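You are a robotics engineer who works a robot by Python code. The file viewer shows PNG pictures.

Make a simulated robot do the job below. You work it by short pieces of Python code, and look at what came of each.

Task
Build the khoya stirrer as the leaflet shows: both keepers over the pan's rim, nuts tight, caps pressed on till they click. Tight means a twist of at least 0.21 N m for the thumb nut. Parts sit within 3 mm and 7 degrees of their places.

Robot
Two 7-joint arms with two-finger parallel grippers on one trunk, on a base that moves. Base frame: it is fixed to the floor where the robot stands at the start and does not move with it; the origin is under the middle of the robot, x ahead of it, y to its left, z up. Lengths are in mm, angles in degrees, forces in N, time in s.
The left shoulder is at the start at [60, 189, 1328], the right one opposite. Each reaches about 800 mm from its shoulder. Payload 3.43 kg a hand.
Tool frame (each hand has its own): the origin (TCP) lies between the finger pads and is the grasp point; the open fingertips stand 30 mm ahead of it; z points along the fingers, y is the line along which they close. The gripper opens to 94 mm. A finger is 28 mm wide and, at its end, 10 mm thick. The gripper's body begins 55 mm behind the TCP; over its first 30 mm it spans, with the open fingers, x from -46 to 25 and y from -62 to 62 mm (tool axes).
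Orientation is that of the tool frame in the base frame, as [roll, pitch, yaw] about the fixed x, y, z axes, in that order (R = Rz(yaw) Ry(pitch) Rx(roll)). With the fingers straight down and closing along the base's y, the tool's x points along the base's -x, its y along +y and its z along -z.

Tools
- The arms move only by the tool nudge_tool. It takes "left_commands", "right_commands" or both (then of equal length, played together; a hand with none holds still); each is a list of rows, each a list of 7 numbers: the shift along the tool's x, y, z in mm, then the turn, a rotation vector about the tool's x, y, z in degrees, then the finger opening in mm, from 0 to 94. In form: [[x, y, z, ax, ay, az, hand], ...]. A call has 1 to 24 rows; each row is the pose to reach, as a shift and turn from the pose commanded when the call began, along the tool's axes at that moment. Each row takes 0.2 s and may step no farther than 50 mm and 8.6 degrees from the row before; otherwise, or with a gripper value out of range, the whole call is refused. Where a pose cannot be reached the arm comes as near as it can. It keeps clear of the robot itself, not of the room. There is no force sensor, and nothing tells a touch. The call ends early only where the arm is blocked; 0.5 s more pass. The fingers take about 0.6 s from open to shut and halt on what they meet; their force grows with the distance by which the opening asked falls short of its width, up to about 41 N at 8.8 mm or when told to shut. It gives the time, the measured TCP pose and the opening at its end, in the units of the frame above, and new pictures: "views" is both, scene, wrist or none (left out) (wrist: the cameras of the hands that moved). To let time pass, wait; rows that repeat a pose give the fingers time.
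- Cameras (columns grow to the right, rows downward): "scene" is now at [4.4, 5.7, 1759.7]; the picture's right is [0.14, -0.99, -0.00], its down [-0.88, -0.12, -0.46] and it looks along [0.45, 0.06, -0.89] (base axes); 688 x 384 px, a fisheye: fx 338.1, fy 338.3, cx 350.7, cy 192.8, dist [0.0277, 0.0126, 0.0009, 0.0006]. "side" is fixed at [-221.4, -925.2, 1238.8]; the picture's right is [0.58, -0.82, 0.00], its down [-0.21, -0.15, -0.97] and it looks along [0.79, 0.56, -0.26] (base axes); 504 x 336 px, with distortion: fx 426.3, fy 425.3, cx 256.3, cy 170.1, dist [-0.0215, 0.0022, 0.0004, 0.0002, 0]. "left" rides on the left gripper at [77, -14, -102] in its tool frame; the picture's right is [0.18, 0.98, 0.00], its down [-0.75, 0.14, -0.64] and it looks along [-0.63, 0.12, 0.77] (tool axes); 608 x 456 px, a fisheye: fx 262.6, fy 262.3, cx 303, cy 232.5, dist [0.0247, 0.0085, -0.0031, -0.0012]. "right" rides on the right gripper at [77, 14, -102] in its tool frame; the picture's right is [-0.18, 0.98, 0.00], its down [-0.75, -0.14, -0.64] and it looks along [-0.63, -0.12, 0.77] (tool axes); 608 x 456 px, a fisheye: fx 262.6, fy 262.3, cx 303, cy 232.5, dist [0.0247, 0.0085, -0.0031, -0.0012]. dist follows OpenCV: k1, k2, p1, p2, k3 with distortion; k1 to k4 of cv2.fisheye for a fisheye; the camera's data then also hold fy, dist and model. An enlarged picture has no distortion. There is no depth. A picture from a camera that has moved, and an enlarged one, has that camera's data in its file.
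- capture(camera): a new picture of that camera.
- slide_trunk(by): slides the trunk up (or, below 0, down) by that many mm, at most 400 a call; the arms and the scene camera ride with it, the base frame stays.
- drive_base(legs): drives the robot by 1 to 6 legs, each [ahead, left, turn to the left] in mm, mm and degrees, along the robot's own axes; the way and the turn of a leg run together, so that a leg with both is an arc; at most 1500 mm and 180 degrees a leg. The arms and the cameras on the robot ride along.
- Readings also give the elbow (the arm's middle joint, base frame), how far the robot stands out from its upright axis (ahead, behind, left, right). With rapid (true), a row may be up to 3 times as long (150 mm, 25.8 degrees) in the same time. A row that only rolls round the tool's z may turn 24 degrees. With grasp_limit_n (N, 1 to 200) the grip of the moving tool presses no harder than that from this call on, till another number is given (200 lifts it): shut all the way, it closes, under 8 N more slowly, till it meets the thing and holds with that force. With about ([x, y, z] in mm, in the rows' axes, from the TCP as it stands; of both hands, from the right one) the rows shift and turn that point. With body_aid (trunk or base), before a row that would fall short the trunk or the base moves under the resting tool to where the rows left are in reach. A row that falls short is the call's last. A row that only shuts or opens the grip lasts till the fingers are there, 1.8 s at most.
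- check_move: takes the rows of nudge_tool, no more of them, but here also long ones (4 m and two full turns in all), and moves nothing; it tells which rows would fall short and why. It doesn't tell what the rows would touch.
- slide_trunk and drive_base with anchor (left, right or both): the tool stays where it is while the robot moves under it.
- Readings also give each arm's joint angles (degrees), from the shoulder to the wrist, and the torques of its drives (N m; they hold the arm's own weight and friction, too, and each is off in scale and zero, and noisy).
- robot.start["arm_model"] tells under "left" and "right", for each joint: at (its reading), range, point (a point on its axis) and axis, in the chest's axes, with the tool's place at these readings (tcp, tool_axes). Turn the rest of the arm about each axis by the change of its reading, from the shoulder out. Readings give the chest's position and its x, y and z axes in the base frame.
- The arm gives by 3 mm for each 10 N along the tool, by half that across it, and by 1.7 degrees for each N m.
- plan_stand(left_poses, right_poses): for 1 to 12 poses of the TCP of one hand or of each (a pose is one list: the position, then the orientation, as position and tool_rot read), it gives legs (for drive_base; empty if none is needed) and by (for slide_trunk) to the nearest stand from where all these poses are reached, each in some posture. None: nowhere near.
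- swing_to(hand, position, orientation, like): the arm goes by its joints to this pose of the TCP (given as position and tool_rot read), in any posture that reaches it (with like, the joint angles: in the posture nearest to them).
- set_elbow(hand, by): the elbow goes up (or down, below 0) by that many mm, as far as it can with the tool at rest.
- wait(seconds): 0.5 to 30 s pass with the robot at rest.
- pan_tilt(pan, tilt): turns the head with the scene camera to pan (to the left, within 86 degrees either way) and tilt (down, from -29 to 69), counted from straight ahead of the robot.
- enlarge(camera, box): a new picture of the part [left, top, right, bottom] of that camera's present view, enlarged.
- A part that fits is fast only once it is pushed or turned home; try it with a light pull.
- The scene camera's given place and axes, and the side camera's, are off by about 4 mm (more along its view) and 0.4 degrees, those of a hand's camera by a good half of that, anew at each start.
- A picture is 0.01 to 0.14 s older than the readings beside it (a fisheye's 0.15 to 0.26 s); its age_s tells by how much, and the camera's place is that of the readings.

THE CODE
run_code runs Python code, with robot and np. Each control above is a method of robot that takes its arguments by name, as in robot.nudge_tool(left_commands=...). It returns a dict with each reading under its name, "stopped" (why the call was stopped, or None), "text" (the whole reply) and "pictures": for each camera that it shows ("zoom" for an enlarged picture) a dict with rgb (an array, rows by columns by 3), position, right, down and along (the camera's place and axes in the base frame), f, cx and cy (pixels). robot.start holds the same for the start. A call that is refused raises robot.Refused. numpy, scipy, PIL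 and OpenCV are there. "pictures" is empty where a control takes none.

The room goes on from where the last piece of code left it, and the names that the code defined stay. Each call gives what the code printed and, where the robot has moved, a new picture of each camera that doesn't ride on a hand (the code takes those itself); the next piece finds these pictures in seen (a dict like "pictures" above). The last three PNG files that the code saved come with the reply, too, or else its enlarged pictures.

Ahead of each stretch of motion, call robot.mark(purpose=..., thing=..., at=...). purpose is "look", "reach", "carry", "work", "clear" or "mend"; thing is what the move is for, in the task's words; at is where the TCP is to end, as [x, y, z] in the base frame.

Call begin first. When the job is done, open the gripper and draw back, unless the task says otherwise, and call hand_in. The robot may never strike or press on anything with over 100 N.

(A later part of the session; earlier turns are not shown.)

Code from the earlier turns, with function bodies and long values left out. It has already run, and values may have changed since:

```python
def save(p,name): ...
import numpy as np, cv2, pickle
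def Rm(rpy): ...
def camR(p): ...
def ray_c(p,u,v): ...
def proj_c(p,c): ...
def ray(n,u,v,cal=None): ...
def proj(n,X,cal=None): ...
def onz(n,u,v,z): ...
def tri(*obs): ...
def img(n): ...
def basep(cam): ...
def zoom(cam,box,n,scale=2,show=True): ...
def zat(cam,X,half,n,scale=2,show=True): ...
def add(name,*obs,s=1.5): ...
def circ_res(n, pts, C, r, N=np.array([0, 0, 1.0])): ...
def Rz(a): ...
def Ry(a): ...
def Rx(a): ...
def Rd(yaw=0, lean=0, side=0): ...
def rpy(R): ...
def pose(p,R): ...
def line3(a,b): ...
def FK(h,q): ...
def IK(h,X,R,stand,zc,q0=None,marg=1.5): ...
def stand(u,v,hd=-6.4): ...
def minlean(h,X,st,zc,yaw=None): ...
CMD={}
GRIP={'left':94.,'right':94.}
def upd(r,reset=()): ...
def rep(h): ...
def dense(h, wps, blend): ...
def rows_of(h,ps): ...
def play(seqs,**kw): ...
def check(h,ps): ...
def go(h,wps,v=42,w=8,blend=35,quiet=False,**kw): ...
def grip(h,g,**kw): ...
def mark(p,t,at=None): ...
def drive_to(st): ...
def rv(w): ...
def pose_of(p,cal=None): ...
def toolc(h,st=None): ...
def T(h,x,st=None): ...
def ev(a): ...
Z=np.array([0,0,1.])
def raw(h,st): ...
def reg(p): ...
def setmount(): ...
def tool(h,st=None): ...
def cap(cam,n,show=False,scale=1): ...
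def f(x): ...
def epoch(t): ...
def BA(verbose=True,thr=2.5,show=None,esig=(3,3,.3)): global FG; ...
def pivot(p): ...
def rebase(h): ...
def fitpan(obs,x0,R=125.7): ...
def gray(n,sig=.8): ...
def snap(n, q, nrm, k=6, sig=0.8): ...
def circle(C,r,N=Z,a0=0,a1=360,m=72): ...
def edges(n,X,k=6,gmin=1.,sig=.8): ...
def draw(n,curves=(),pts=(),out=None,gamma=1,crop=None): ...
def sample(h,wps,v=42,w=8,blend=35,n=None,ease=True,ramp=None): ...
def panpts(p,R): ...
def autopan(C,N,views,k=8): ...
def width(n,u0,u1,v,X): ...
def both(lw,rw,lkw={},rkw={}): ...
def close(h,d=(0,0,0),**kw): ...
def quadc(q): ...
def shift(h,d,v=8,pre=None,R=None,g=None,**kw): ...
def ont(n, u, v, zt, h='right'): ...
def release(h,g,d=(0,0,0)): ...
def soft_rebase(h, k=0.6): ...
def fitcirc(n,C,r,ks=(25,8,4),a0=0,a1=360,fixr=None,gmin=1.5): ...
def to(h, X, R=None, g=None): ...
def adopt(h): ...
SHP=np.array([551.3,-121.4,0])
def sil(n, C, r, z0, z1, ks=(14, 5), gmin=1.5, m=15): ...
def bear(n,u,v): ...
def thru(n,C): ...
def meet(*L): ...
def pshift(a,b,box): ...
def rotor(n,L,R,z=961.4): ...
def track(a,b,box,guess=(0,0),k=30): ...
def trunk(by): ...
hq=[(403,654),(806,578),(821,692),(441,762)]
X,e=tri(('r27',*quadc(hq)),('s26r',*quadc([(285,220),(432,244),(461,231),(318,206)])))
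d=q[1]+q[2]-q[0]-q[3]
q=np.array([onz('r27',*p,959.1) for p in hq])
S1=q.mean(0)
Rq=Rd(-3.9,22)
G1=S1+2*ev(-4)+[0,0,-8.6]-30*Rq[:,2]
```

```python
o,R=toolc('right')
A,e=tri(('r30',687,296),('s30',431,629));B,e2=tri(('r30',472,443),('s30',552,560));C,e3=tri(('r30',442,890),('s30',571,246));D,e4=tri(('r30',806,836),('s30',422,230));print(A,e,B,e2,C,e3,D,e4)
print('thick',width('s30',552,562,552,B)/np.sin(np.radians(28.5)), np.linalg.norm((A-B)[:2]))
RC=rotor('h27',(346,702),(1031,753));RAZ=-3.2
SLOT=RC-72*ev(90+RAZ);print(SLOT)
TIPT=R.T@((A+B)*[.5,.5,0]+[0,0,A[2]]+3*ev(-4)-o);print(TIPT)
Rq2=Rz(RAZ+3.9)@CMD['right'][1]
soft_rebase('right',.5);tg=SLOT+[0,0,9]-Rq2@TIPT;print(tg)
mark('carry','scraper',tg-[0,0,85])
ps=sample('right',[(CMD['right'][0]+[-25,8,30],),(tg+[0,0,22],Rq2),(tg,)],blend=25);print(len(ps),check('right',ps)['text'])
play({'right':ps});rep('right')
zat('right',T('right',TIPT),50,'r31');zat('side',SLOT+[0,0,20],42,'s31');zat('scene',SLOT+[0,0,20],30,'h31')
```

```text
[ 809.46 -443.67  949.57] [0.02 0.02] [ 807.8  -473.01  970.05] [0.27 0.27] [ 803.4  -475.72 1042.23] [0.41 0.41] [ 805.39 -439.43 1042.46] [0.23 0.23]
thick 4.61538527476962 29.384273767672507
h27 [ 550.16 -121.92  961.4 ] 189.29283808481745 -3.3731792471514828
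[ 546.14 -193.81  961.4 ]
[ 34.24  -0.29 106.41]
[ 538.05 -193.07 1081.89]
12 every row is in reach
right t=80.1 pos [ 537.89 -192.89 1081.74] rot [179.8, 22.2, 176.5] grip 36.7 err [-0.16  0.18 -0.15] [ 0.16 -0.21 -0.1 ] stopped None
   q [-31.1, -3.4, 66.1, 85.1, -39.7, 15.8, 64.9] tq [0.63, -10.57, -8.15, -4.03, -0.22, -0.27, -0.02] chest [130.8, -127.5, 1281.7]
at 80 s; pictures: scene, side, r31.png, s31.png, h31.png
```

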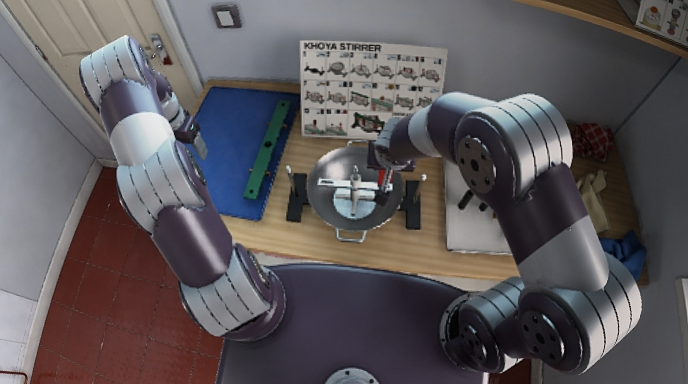

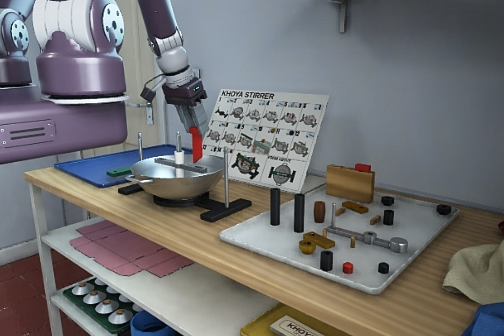

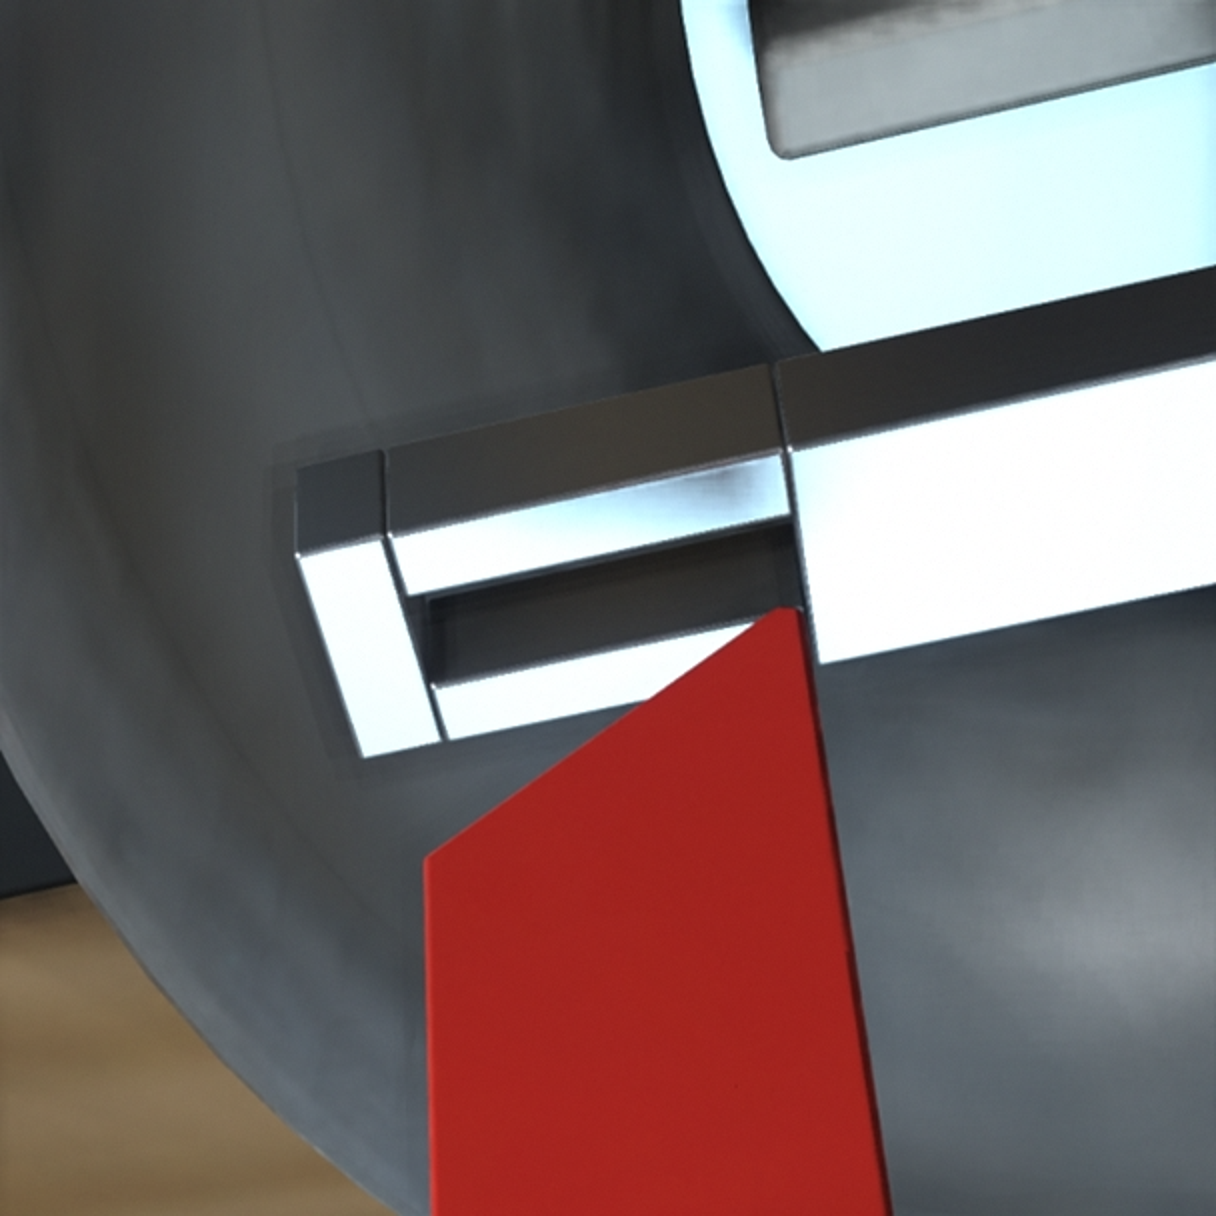

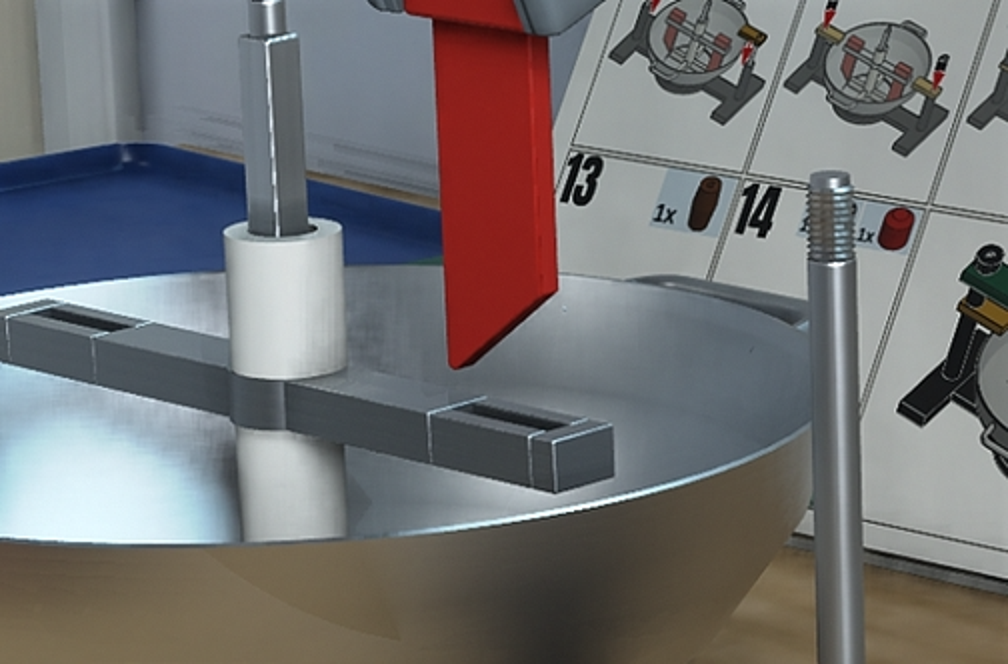

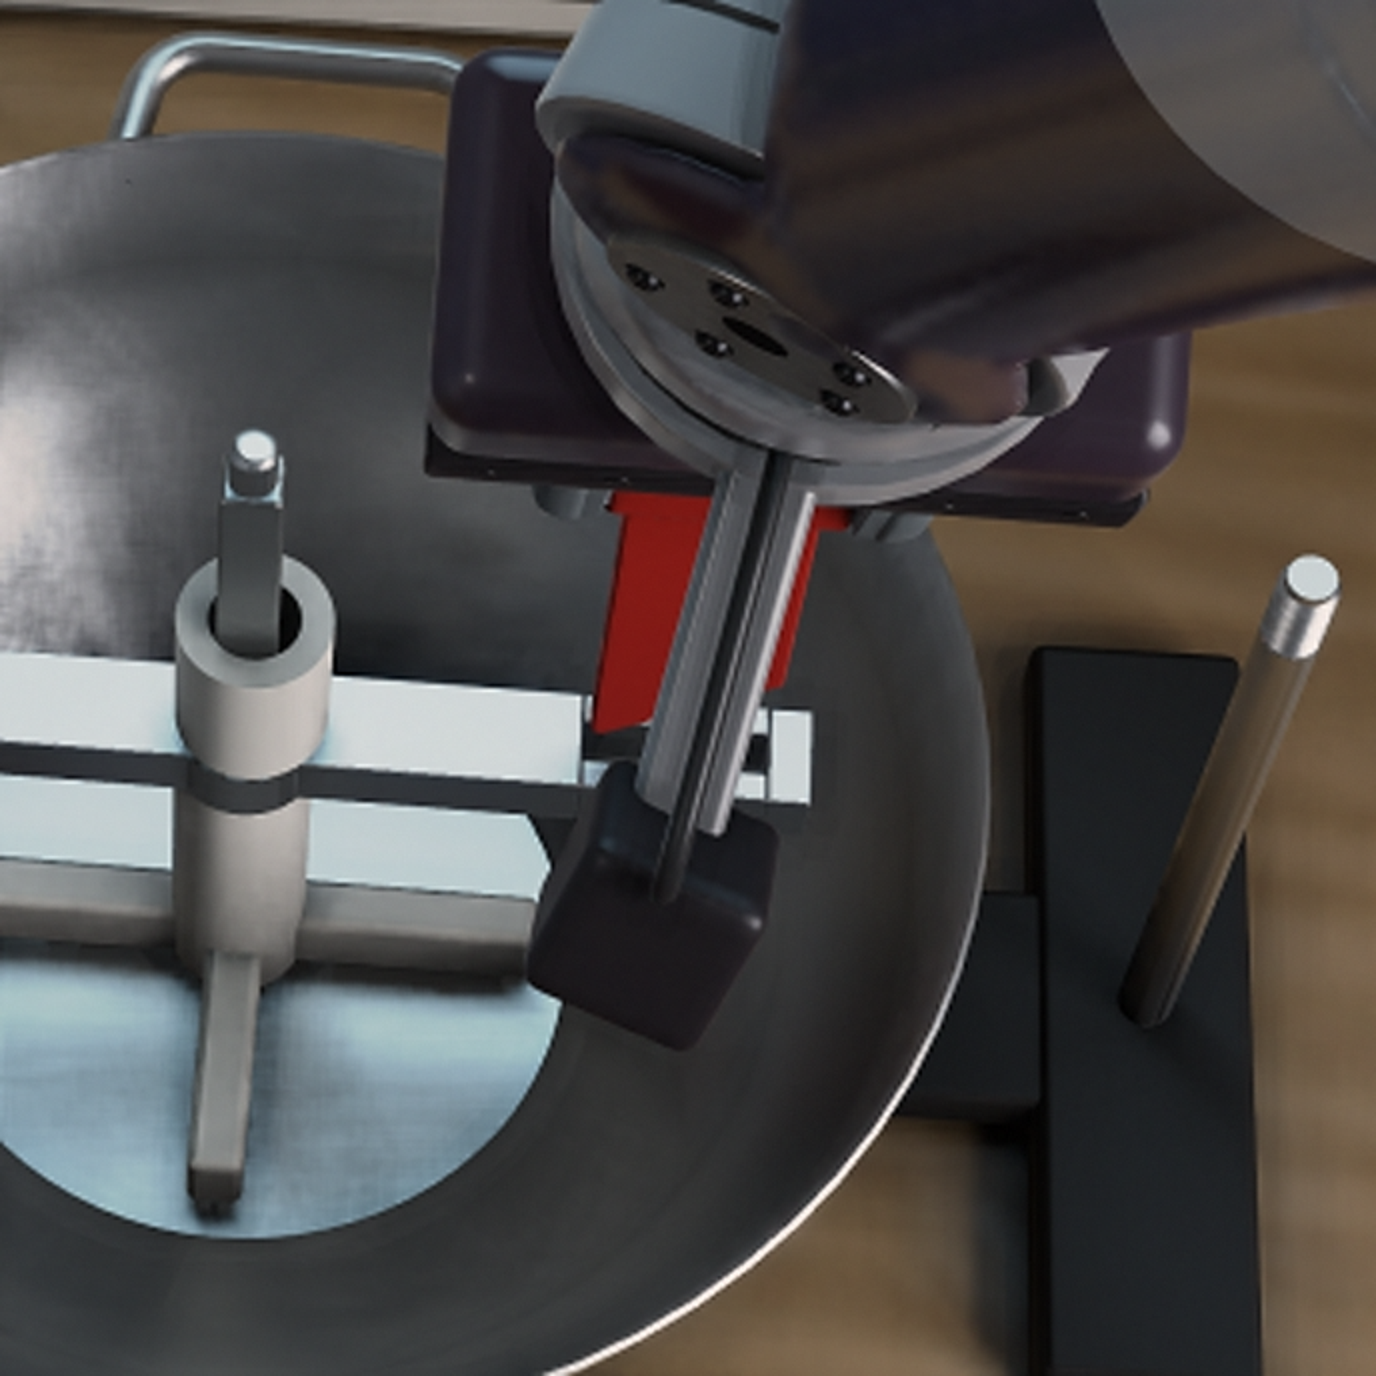

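```python
def slotcheck(hn,sn,inner,outer,tipc,shortc,slotq,sgn=-1):
    I,e=tri((hn,*inner[0]),(sn,*inner[1]));Oo,e2=tri((hn,*outer[0]),(sn,*outer[1]));A,e3=tri((hn,*tipc[0]),(sn,*tipc[1]));B,e4=tri((hn,*shortc[0]),(sn,*shortc[1]))
    print(I,e,Oo,e2,'\n',A,e3,B,e4)
    zt=(I[2]+Oo[2])/2;q=np.array([onz(hn,*p,zt) for p in slotq]);ax=Oo-I;ax[2]=0;ax/=np.linalg.norm(ax);n=np.cross(Z,ax);n*=np.sign(n[0])
    loc=lambda X:np.array([(X-I)@ax,(X-I)@n,X[2]-zt])
    print('slot',[loc(p) for p in q]);print('blade',loc(A),loc(B),'axis',ax,n);return ax,n
ax,nn=slotcheck('r31','s31',((787,450),(428,414)),((388,538),(530,436)),((797,595),(451,373)),((424,860),(542,295)),[(794,519),(411,601),(432,686),(806,611)])
print('thick',width('s31',542,558,290,SLOT)/np.sin(np.radians(43.6+3.2)))
```

```text
[ 537.58 -177.12  961.53] [0. 0.] [ 536.01 -208.07  961.52] [0.21 0.21] 
 [ 543.76 -178.35  969.47] [0.12 0.12] [ 541.93 -207.79  991.09] [0.1 0.1]
slot [array([0.22, 5.21, 0.  ]), array([30.55,  4.91,  0.  ]), array([30.86, 12.05,  0.  ]), array([ 0.31, 12.63,  0.  ])]
blade [0.92 6.24 7.94] [30.42  5.9  29.56] axis [-0.05 -1.    0.  ] [ 1.   -0.05  0.  ]
thick 4.6871170941085705
at 80 s; pictures: none, as the robot has not moved
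```

```python
shift('right',[0,0.15,-38],v=9)
zat('right',SLOT,50,'r32',scale=1);zat('side',SLOT+[0,0,20],42,'s32')
```

```text
right t=81.8 pos [ 538.58 -191.48 1044.35] rot [179.8, 22.2, 176.5] grip 36.7 err [0.52 1.44 0.46] [ 0.07 -0.19 -0.1 ] stopped None
   q [-31.1, -1.7, 75.3, 76.7, -46.2, 14.0, 71.7] tq [1.55, -10.1, -8.44, -3.93, -0.16, -0.36, -0.09] chest [130.4, -127.3, 1281.7]
at 82 s; pictures: scene, side, r32.png, s32.png
```

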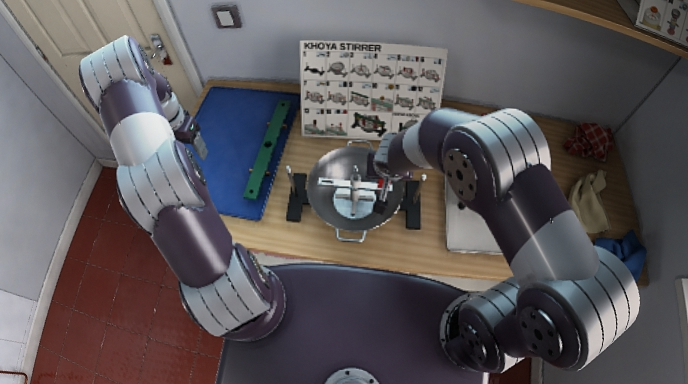

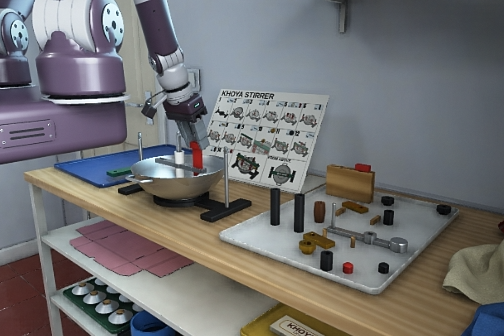

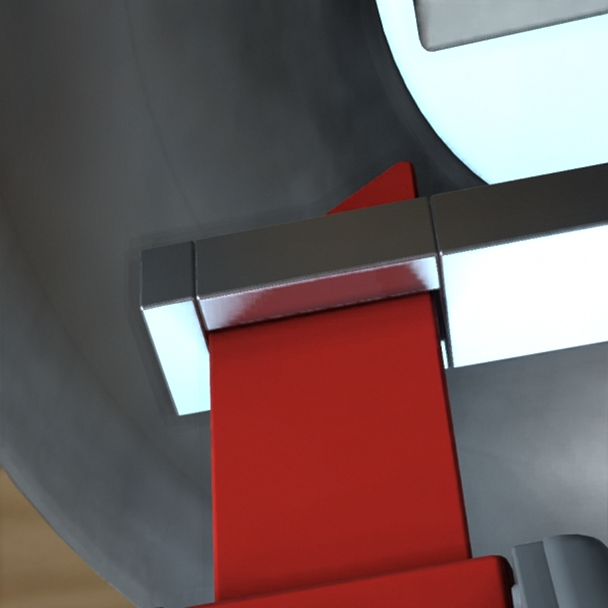

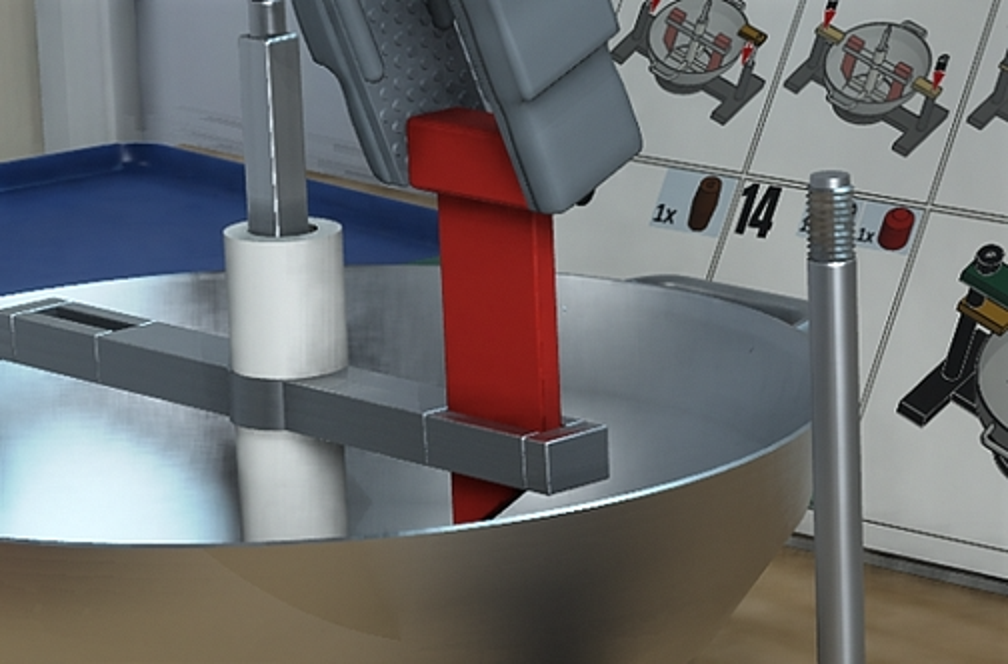

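```python
shift('right',[0.9,-0.3,-46.6],v=13,pre=-10)
zat('side',SLOT+[0,0,20],42,'s33');zat('right',SLOT,70,'r33',scale=1)
```

```text
right t=83.3 pos [ 539.84 -191.45  997.5 ] rot [179.8, 22.2, 176.5] grip 36.7 err [0.88 1.77 0.21] [ 0.05 -0.17 -0.12] stopped None
   q [-31.0, 2.4, 85.7, 64.1, -52.4, 12.7, 77.9] tq [1.41, -11.88, -8.4, -4.14, -0.2, -0.33, -0.04] chest [130.4, -127.3, 1281.7]
at 83 s; pictures: scene, side, s33.png, r33.png
```

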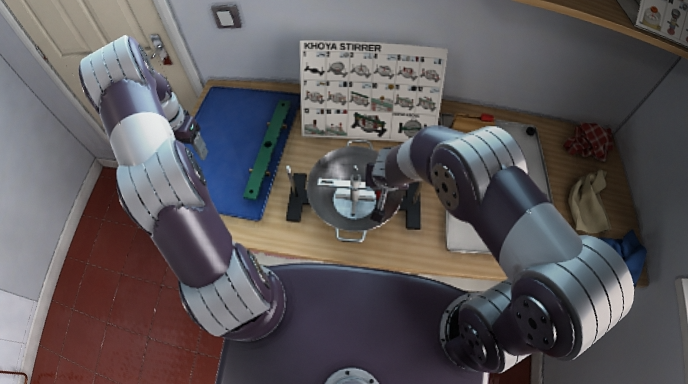

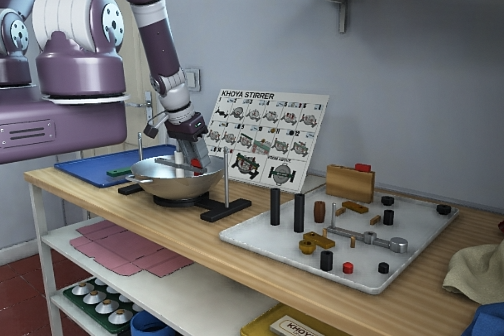

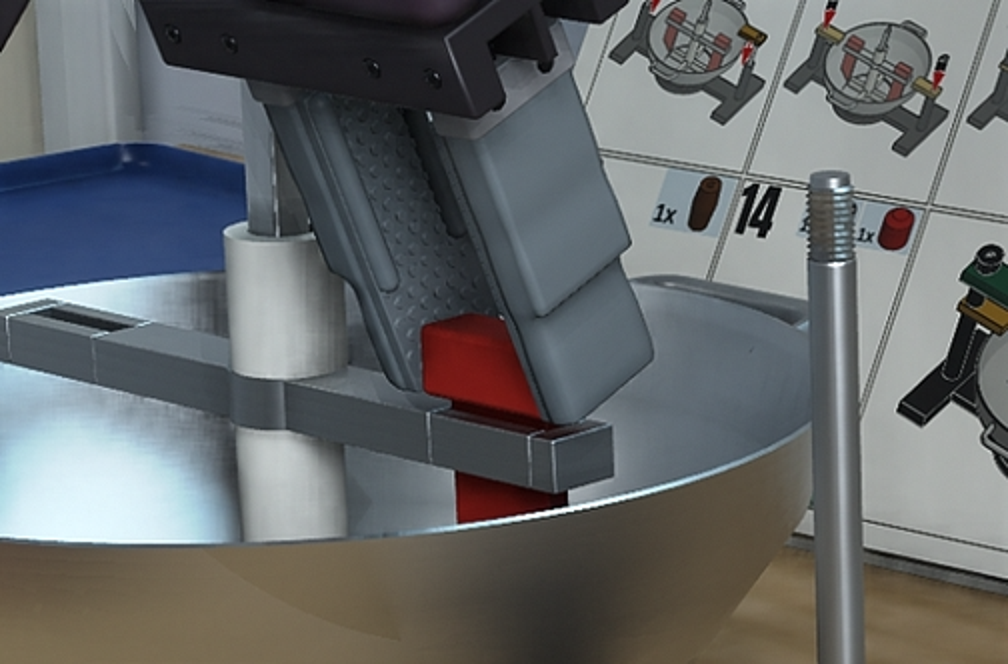

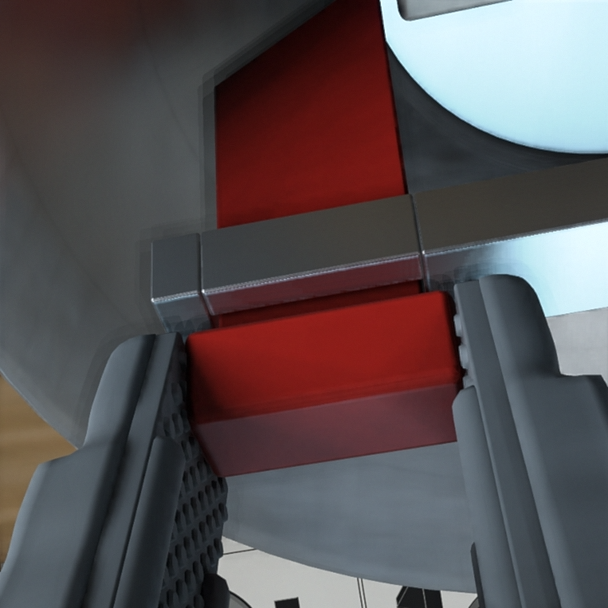

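```python
c,Rc=CMD['right'];play({'right':[(c+[0,0,-2.0],Rc,0)]})
mark('clear','scraper',toolc('right')[0]+[0,0,70])
release('right',50);soft_rebase('right',.7)
c=CMD['right'][0];S2=S1+[-4.9,-70,0];Rq=Rd(-3.9,25)
G2=S2+2*ev(-4)+[0,0,-8.0]-30*Rq[:,2]
mark('reach','scraper',G2)
wps=[(c+[-3,-3,75],),([670,-330,1075],Rq,52),(G2+[-12,0,55],),(G2+[-7,0,32],)]
ps=sample('right',wps,blend=30);print(len(ps),check('right',ps+[(G2,Rq,50),(G2+[0,0,40],Rq,50),(G2+[0,0,88],Rq,50)])['text'])
play({'right':ps});rep('right')
zat('right',S2,70,'r34');zat('scene',SHP+[0,0,980],72,'h34');zat('side',SLOT+[0,0,20],42,'s34')
```

```text
14 every row is in reach
right t=87.8 pos [ 787.88 -526.69 1011.95] rot [-179.9, 25.1, 176.2] grip 51.8 err [-1.16  0.15  1.66] [-0.21 -0.12  0.08] stopped None
   q [13.8, 77.0, 4.4, 39.4, 11.9, 35.5, -24.7] tq [0.86, -20.41, -10.4, -5.75, 0.05, -0.56, -0.02] chest [132.0, -128.4, 1281.3]
at 88 s; pictures: scene, side, r34.png, h34.png, s34.png
```

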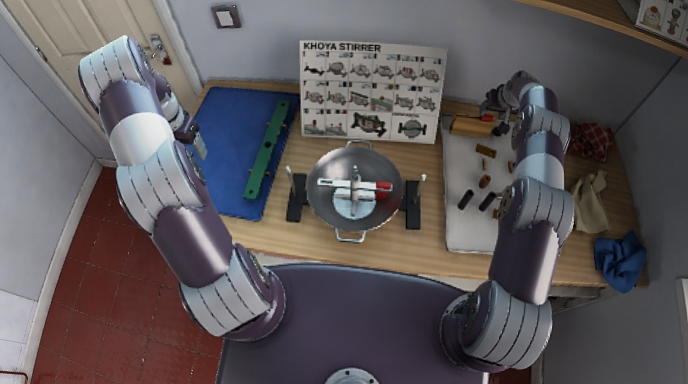

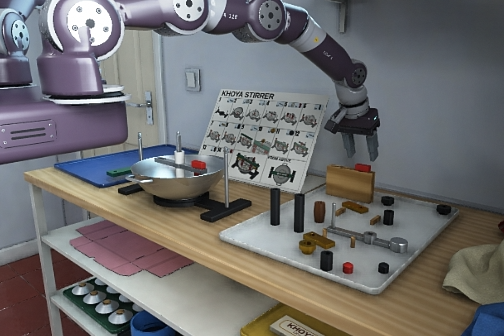

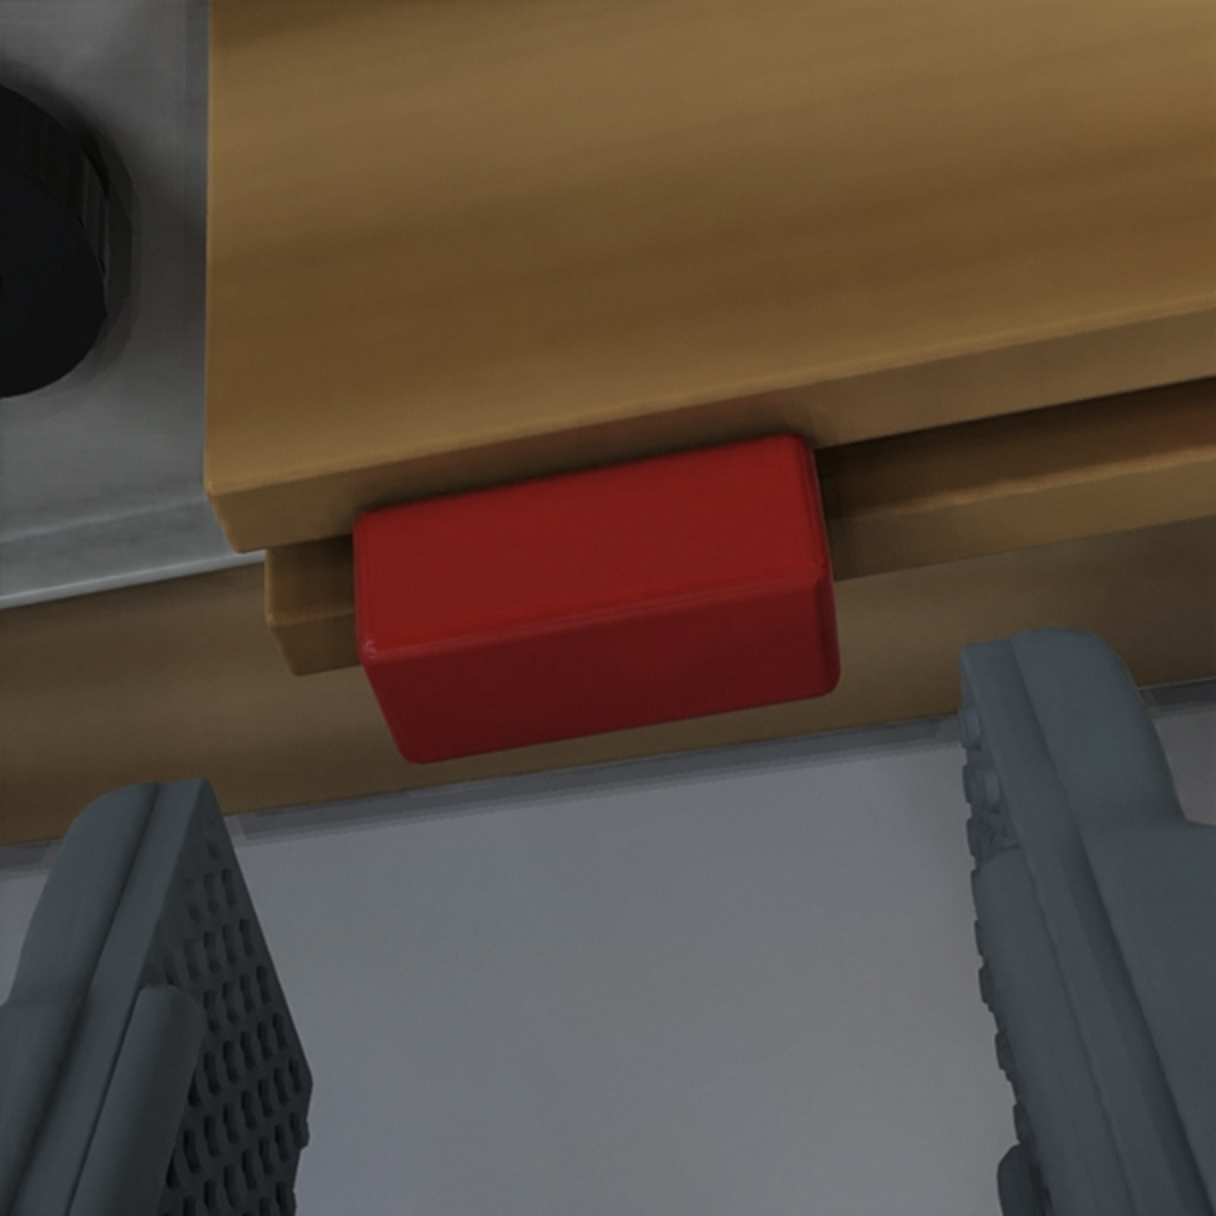

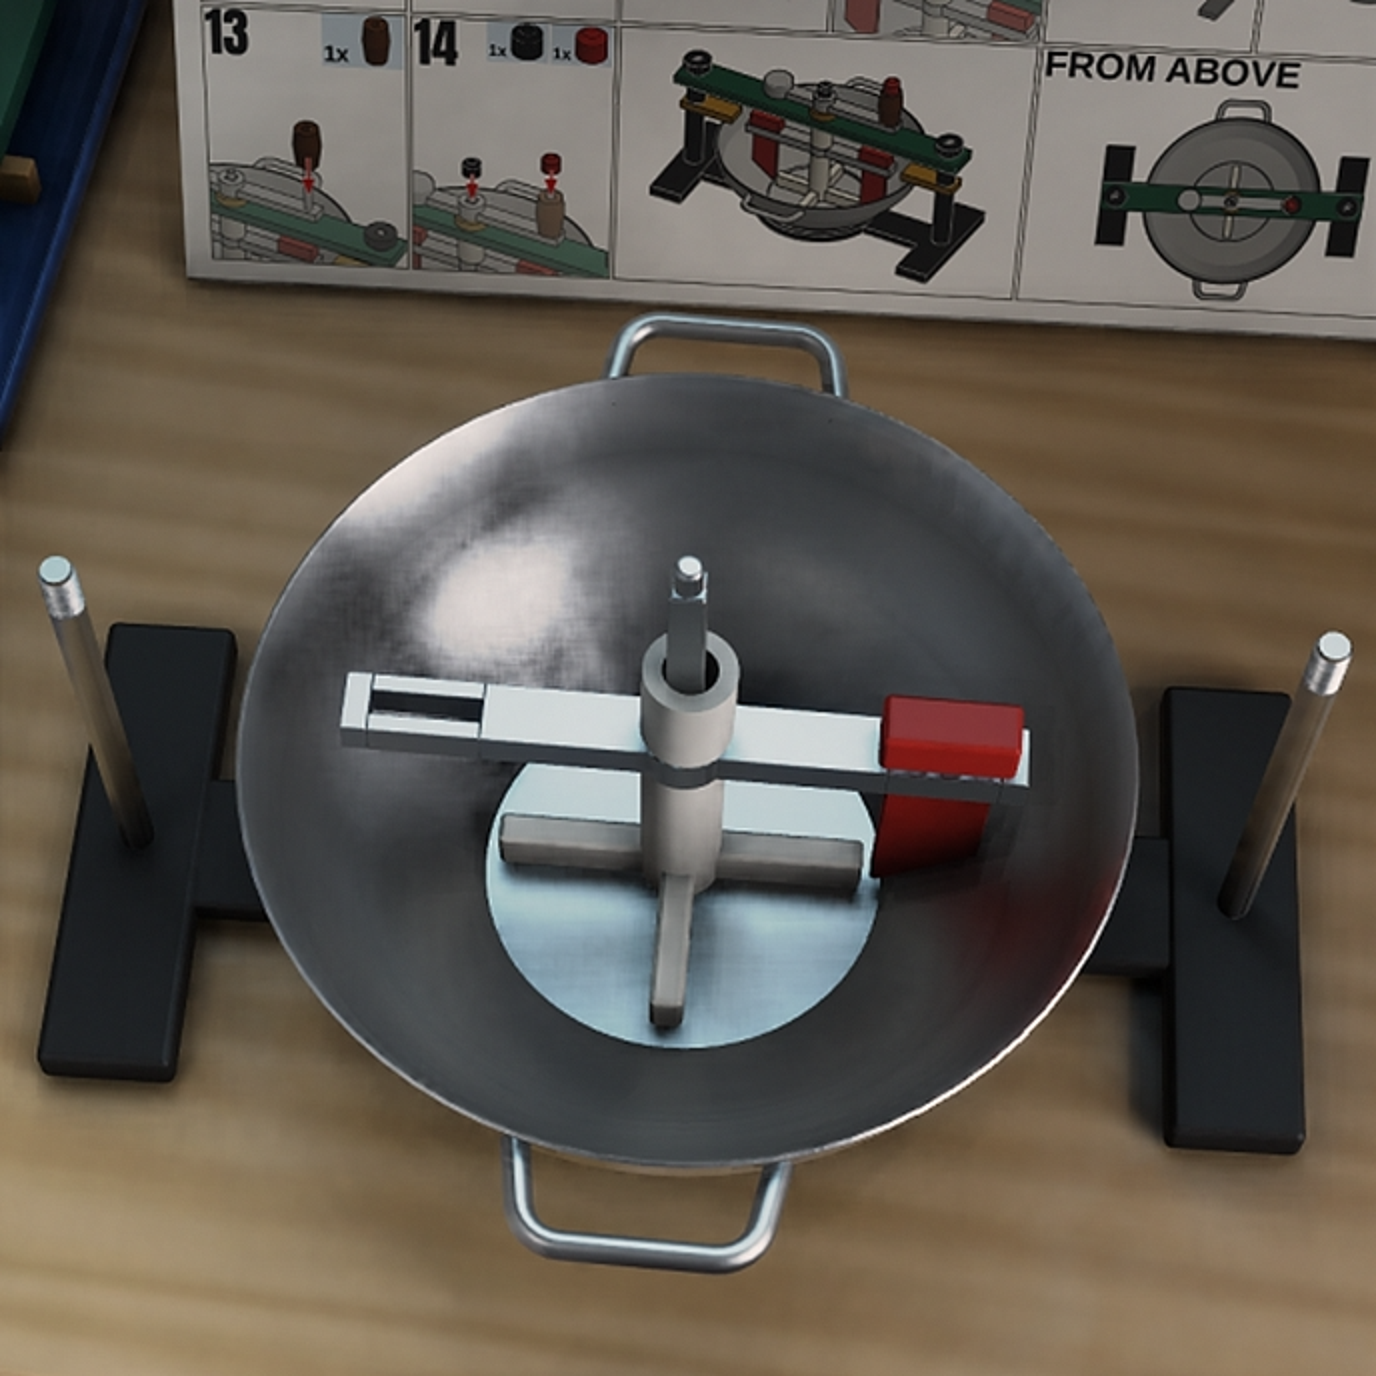

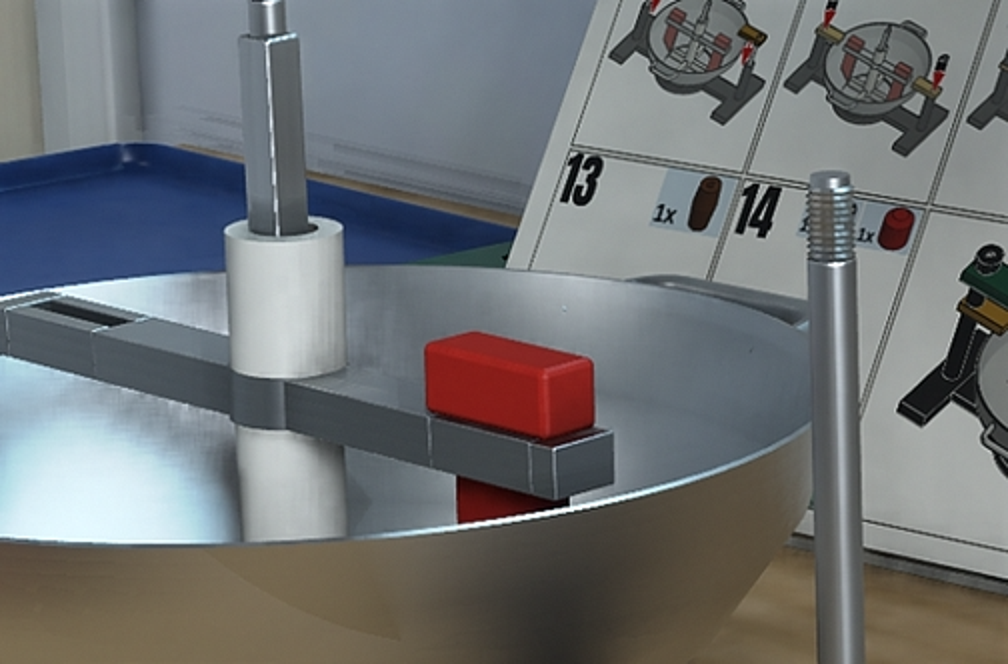

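```python
import inspect
print(tool('right'), CMD['right'], GRIP)
cap('right','r35',show=True)
cap('scene','s35',show=True)
cap('side','d35',show=True)
```

```text
(array([ 787.88, -526.69, 1011.95]), array([[-0.9 ,  0.07,  0.42],
       [ 0.06,  1.  , -0.03],
       [-0.42, -0.  , -0.91]])) (array([ 789.04, -526.84, 1010.29]), array([[-0.9 ,  0.07,  0.42],
       [ 0.06,  1.  , -0.03],
       [-0.42,  0.  , -0.91]])) {'left': np.float64(60.0), 'right': np.float64(52.0)}
at 88 s; pictures: r35.png, s35.png, d35.png
```

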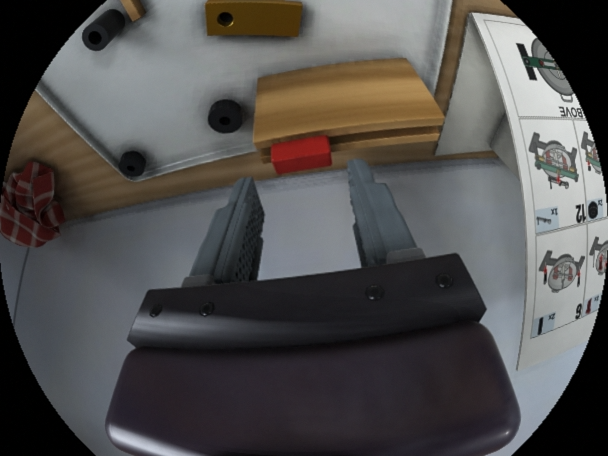

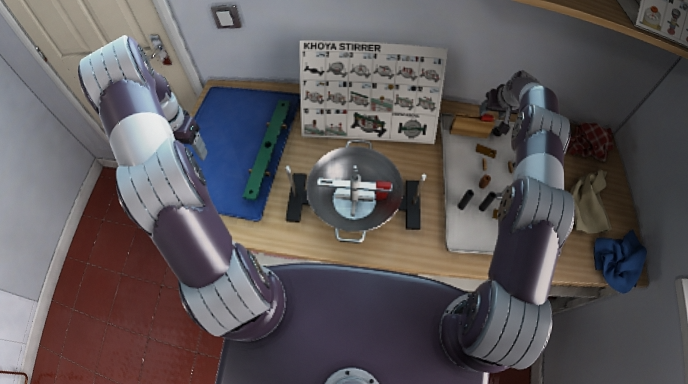

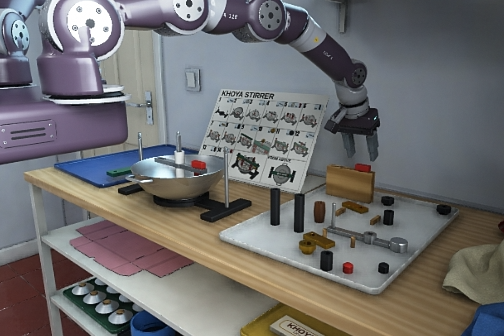

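```python
zat('right',S2,45,'r36')
print(S2,G2 if 'G2' in globals() else None)
print(proj('r36',S2))
zat('side',S2-[0,0,30],45,'d36')
```

```text
[ 806.69 -527.56  959.1 ] [ 796.04 -526.84  978.29]
[603.45 635.54]
at 88 s; pictures: r36.png, d36.png
```

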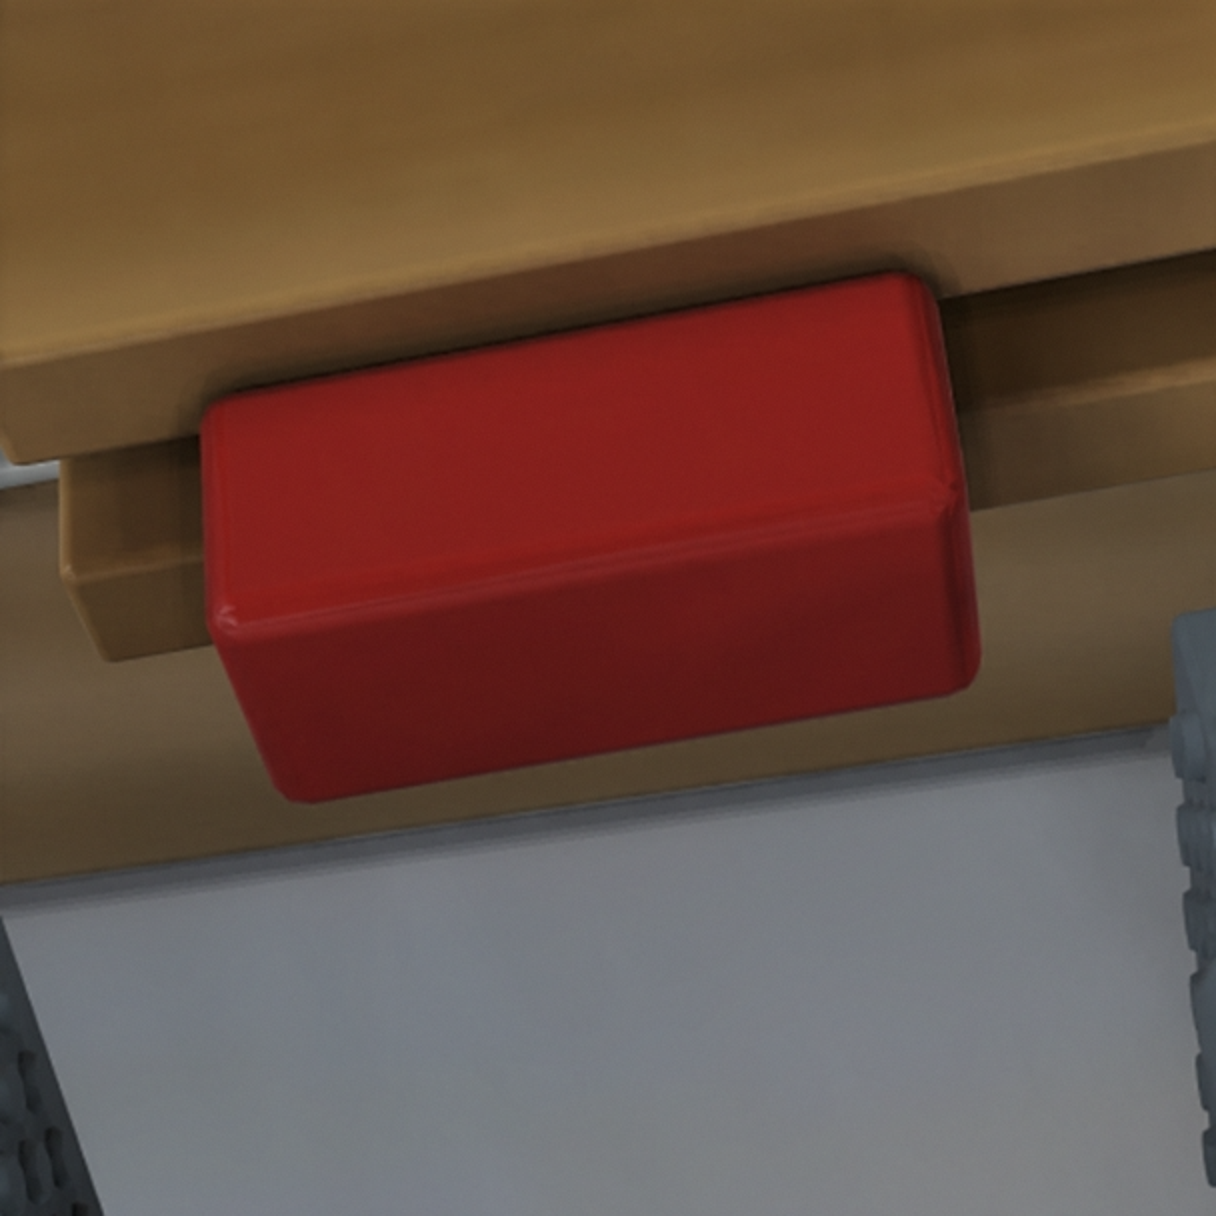

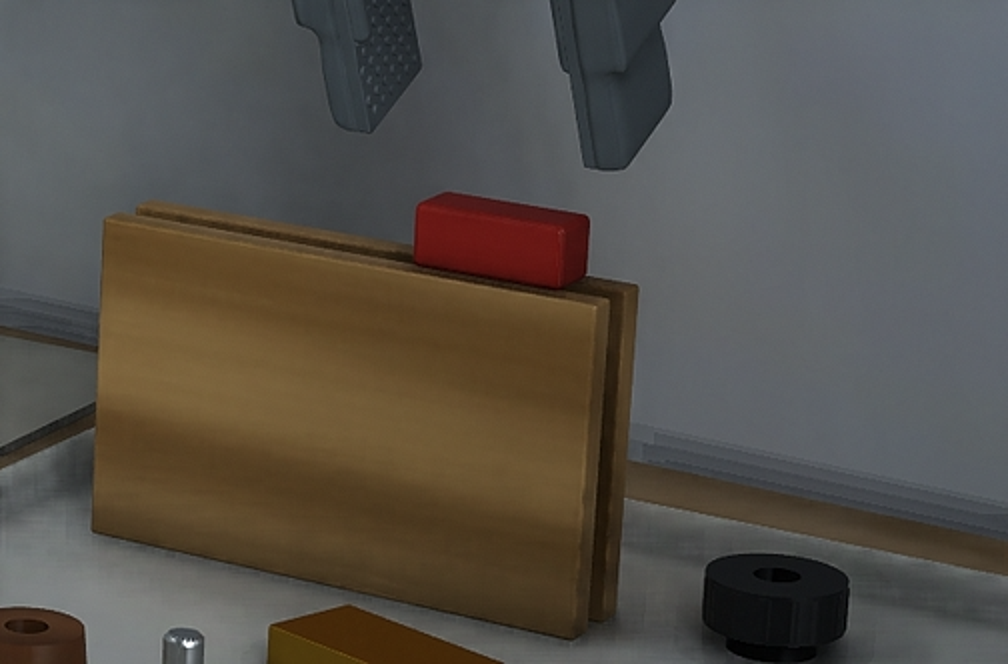

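```python
q=np.array([onz('r36',u,v,959.1) for u,v in [(222,628),(950,495),(978,683),(290,803)]]); print(q,q.mean(0))
adopt('right'); print(CMD['right'][0])
S2=(q.mean(0)+S2)/2
G2=S2+2*ev(-4)+[0,0,-8.0]-30*Rq[:,2]; print(G2)
mark('reach','scraper',G2)
c=CMD['right'][0]
go('right',[(np.r_[G2[:2],G2[2]+18],Rq,50),(G2,Rq,48)],v=14,blend=8)
zat('right',S2,50,'r37'); zat('side',S2,30,'d37')
```

```text
[[ 800.04 -545.73  959.1 ]
 [ 802.21 -509.05  959.1 ]
 [ 816.59 -509.55  959.1 ]
 [ 814.34 -546.92  959.1 ]] [ 808.3  -527.81  959.1 ]
[ 787.88 -526.69 1011.95]
[ 796.84 -526.96  978.29]
right t=89.2 pos [ 799.23 -528.86  980.71] rot [179.7, 24.9, 176.1] grip 48.9 err [ 2.4  -1.89  2.42] [ 0.1  -0.06  0.14] stopped None
   q [13.7, 93.7, -4.7, 24.2, 10.2, 43.1, -22.3] tq [-0.41, -17.63, -8.43, -4.54, 0.38, -0.19, 0.04] chest [131.5, -127.8, 1281.3]
at 89 s; pictures: scene, side, r37.png, d37.png
```

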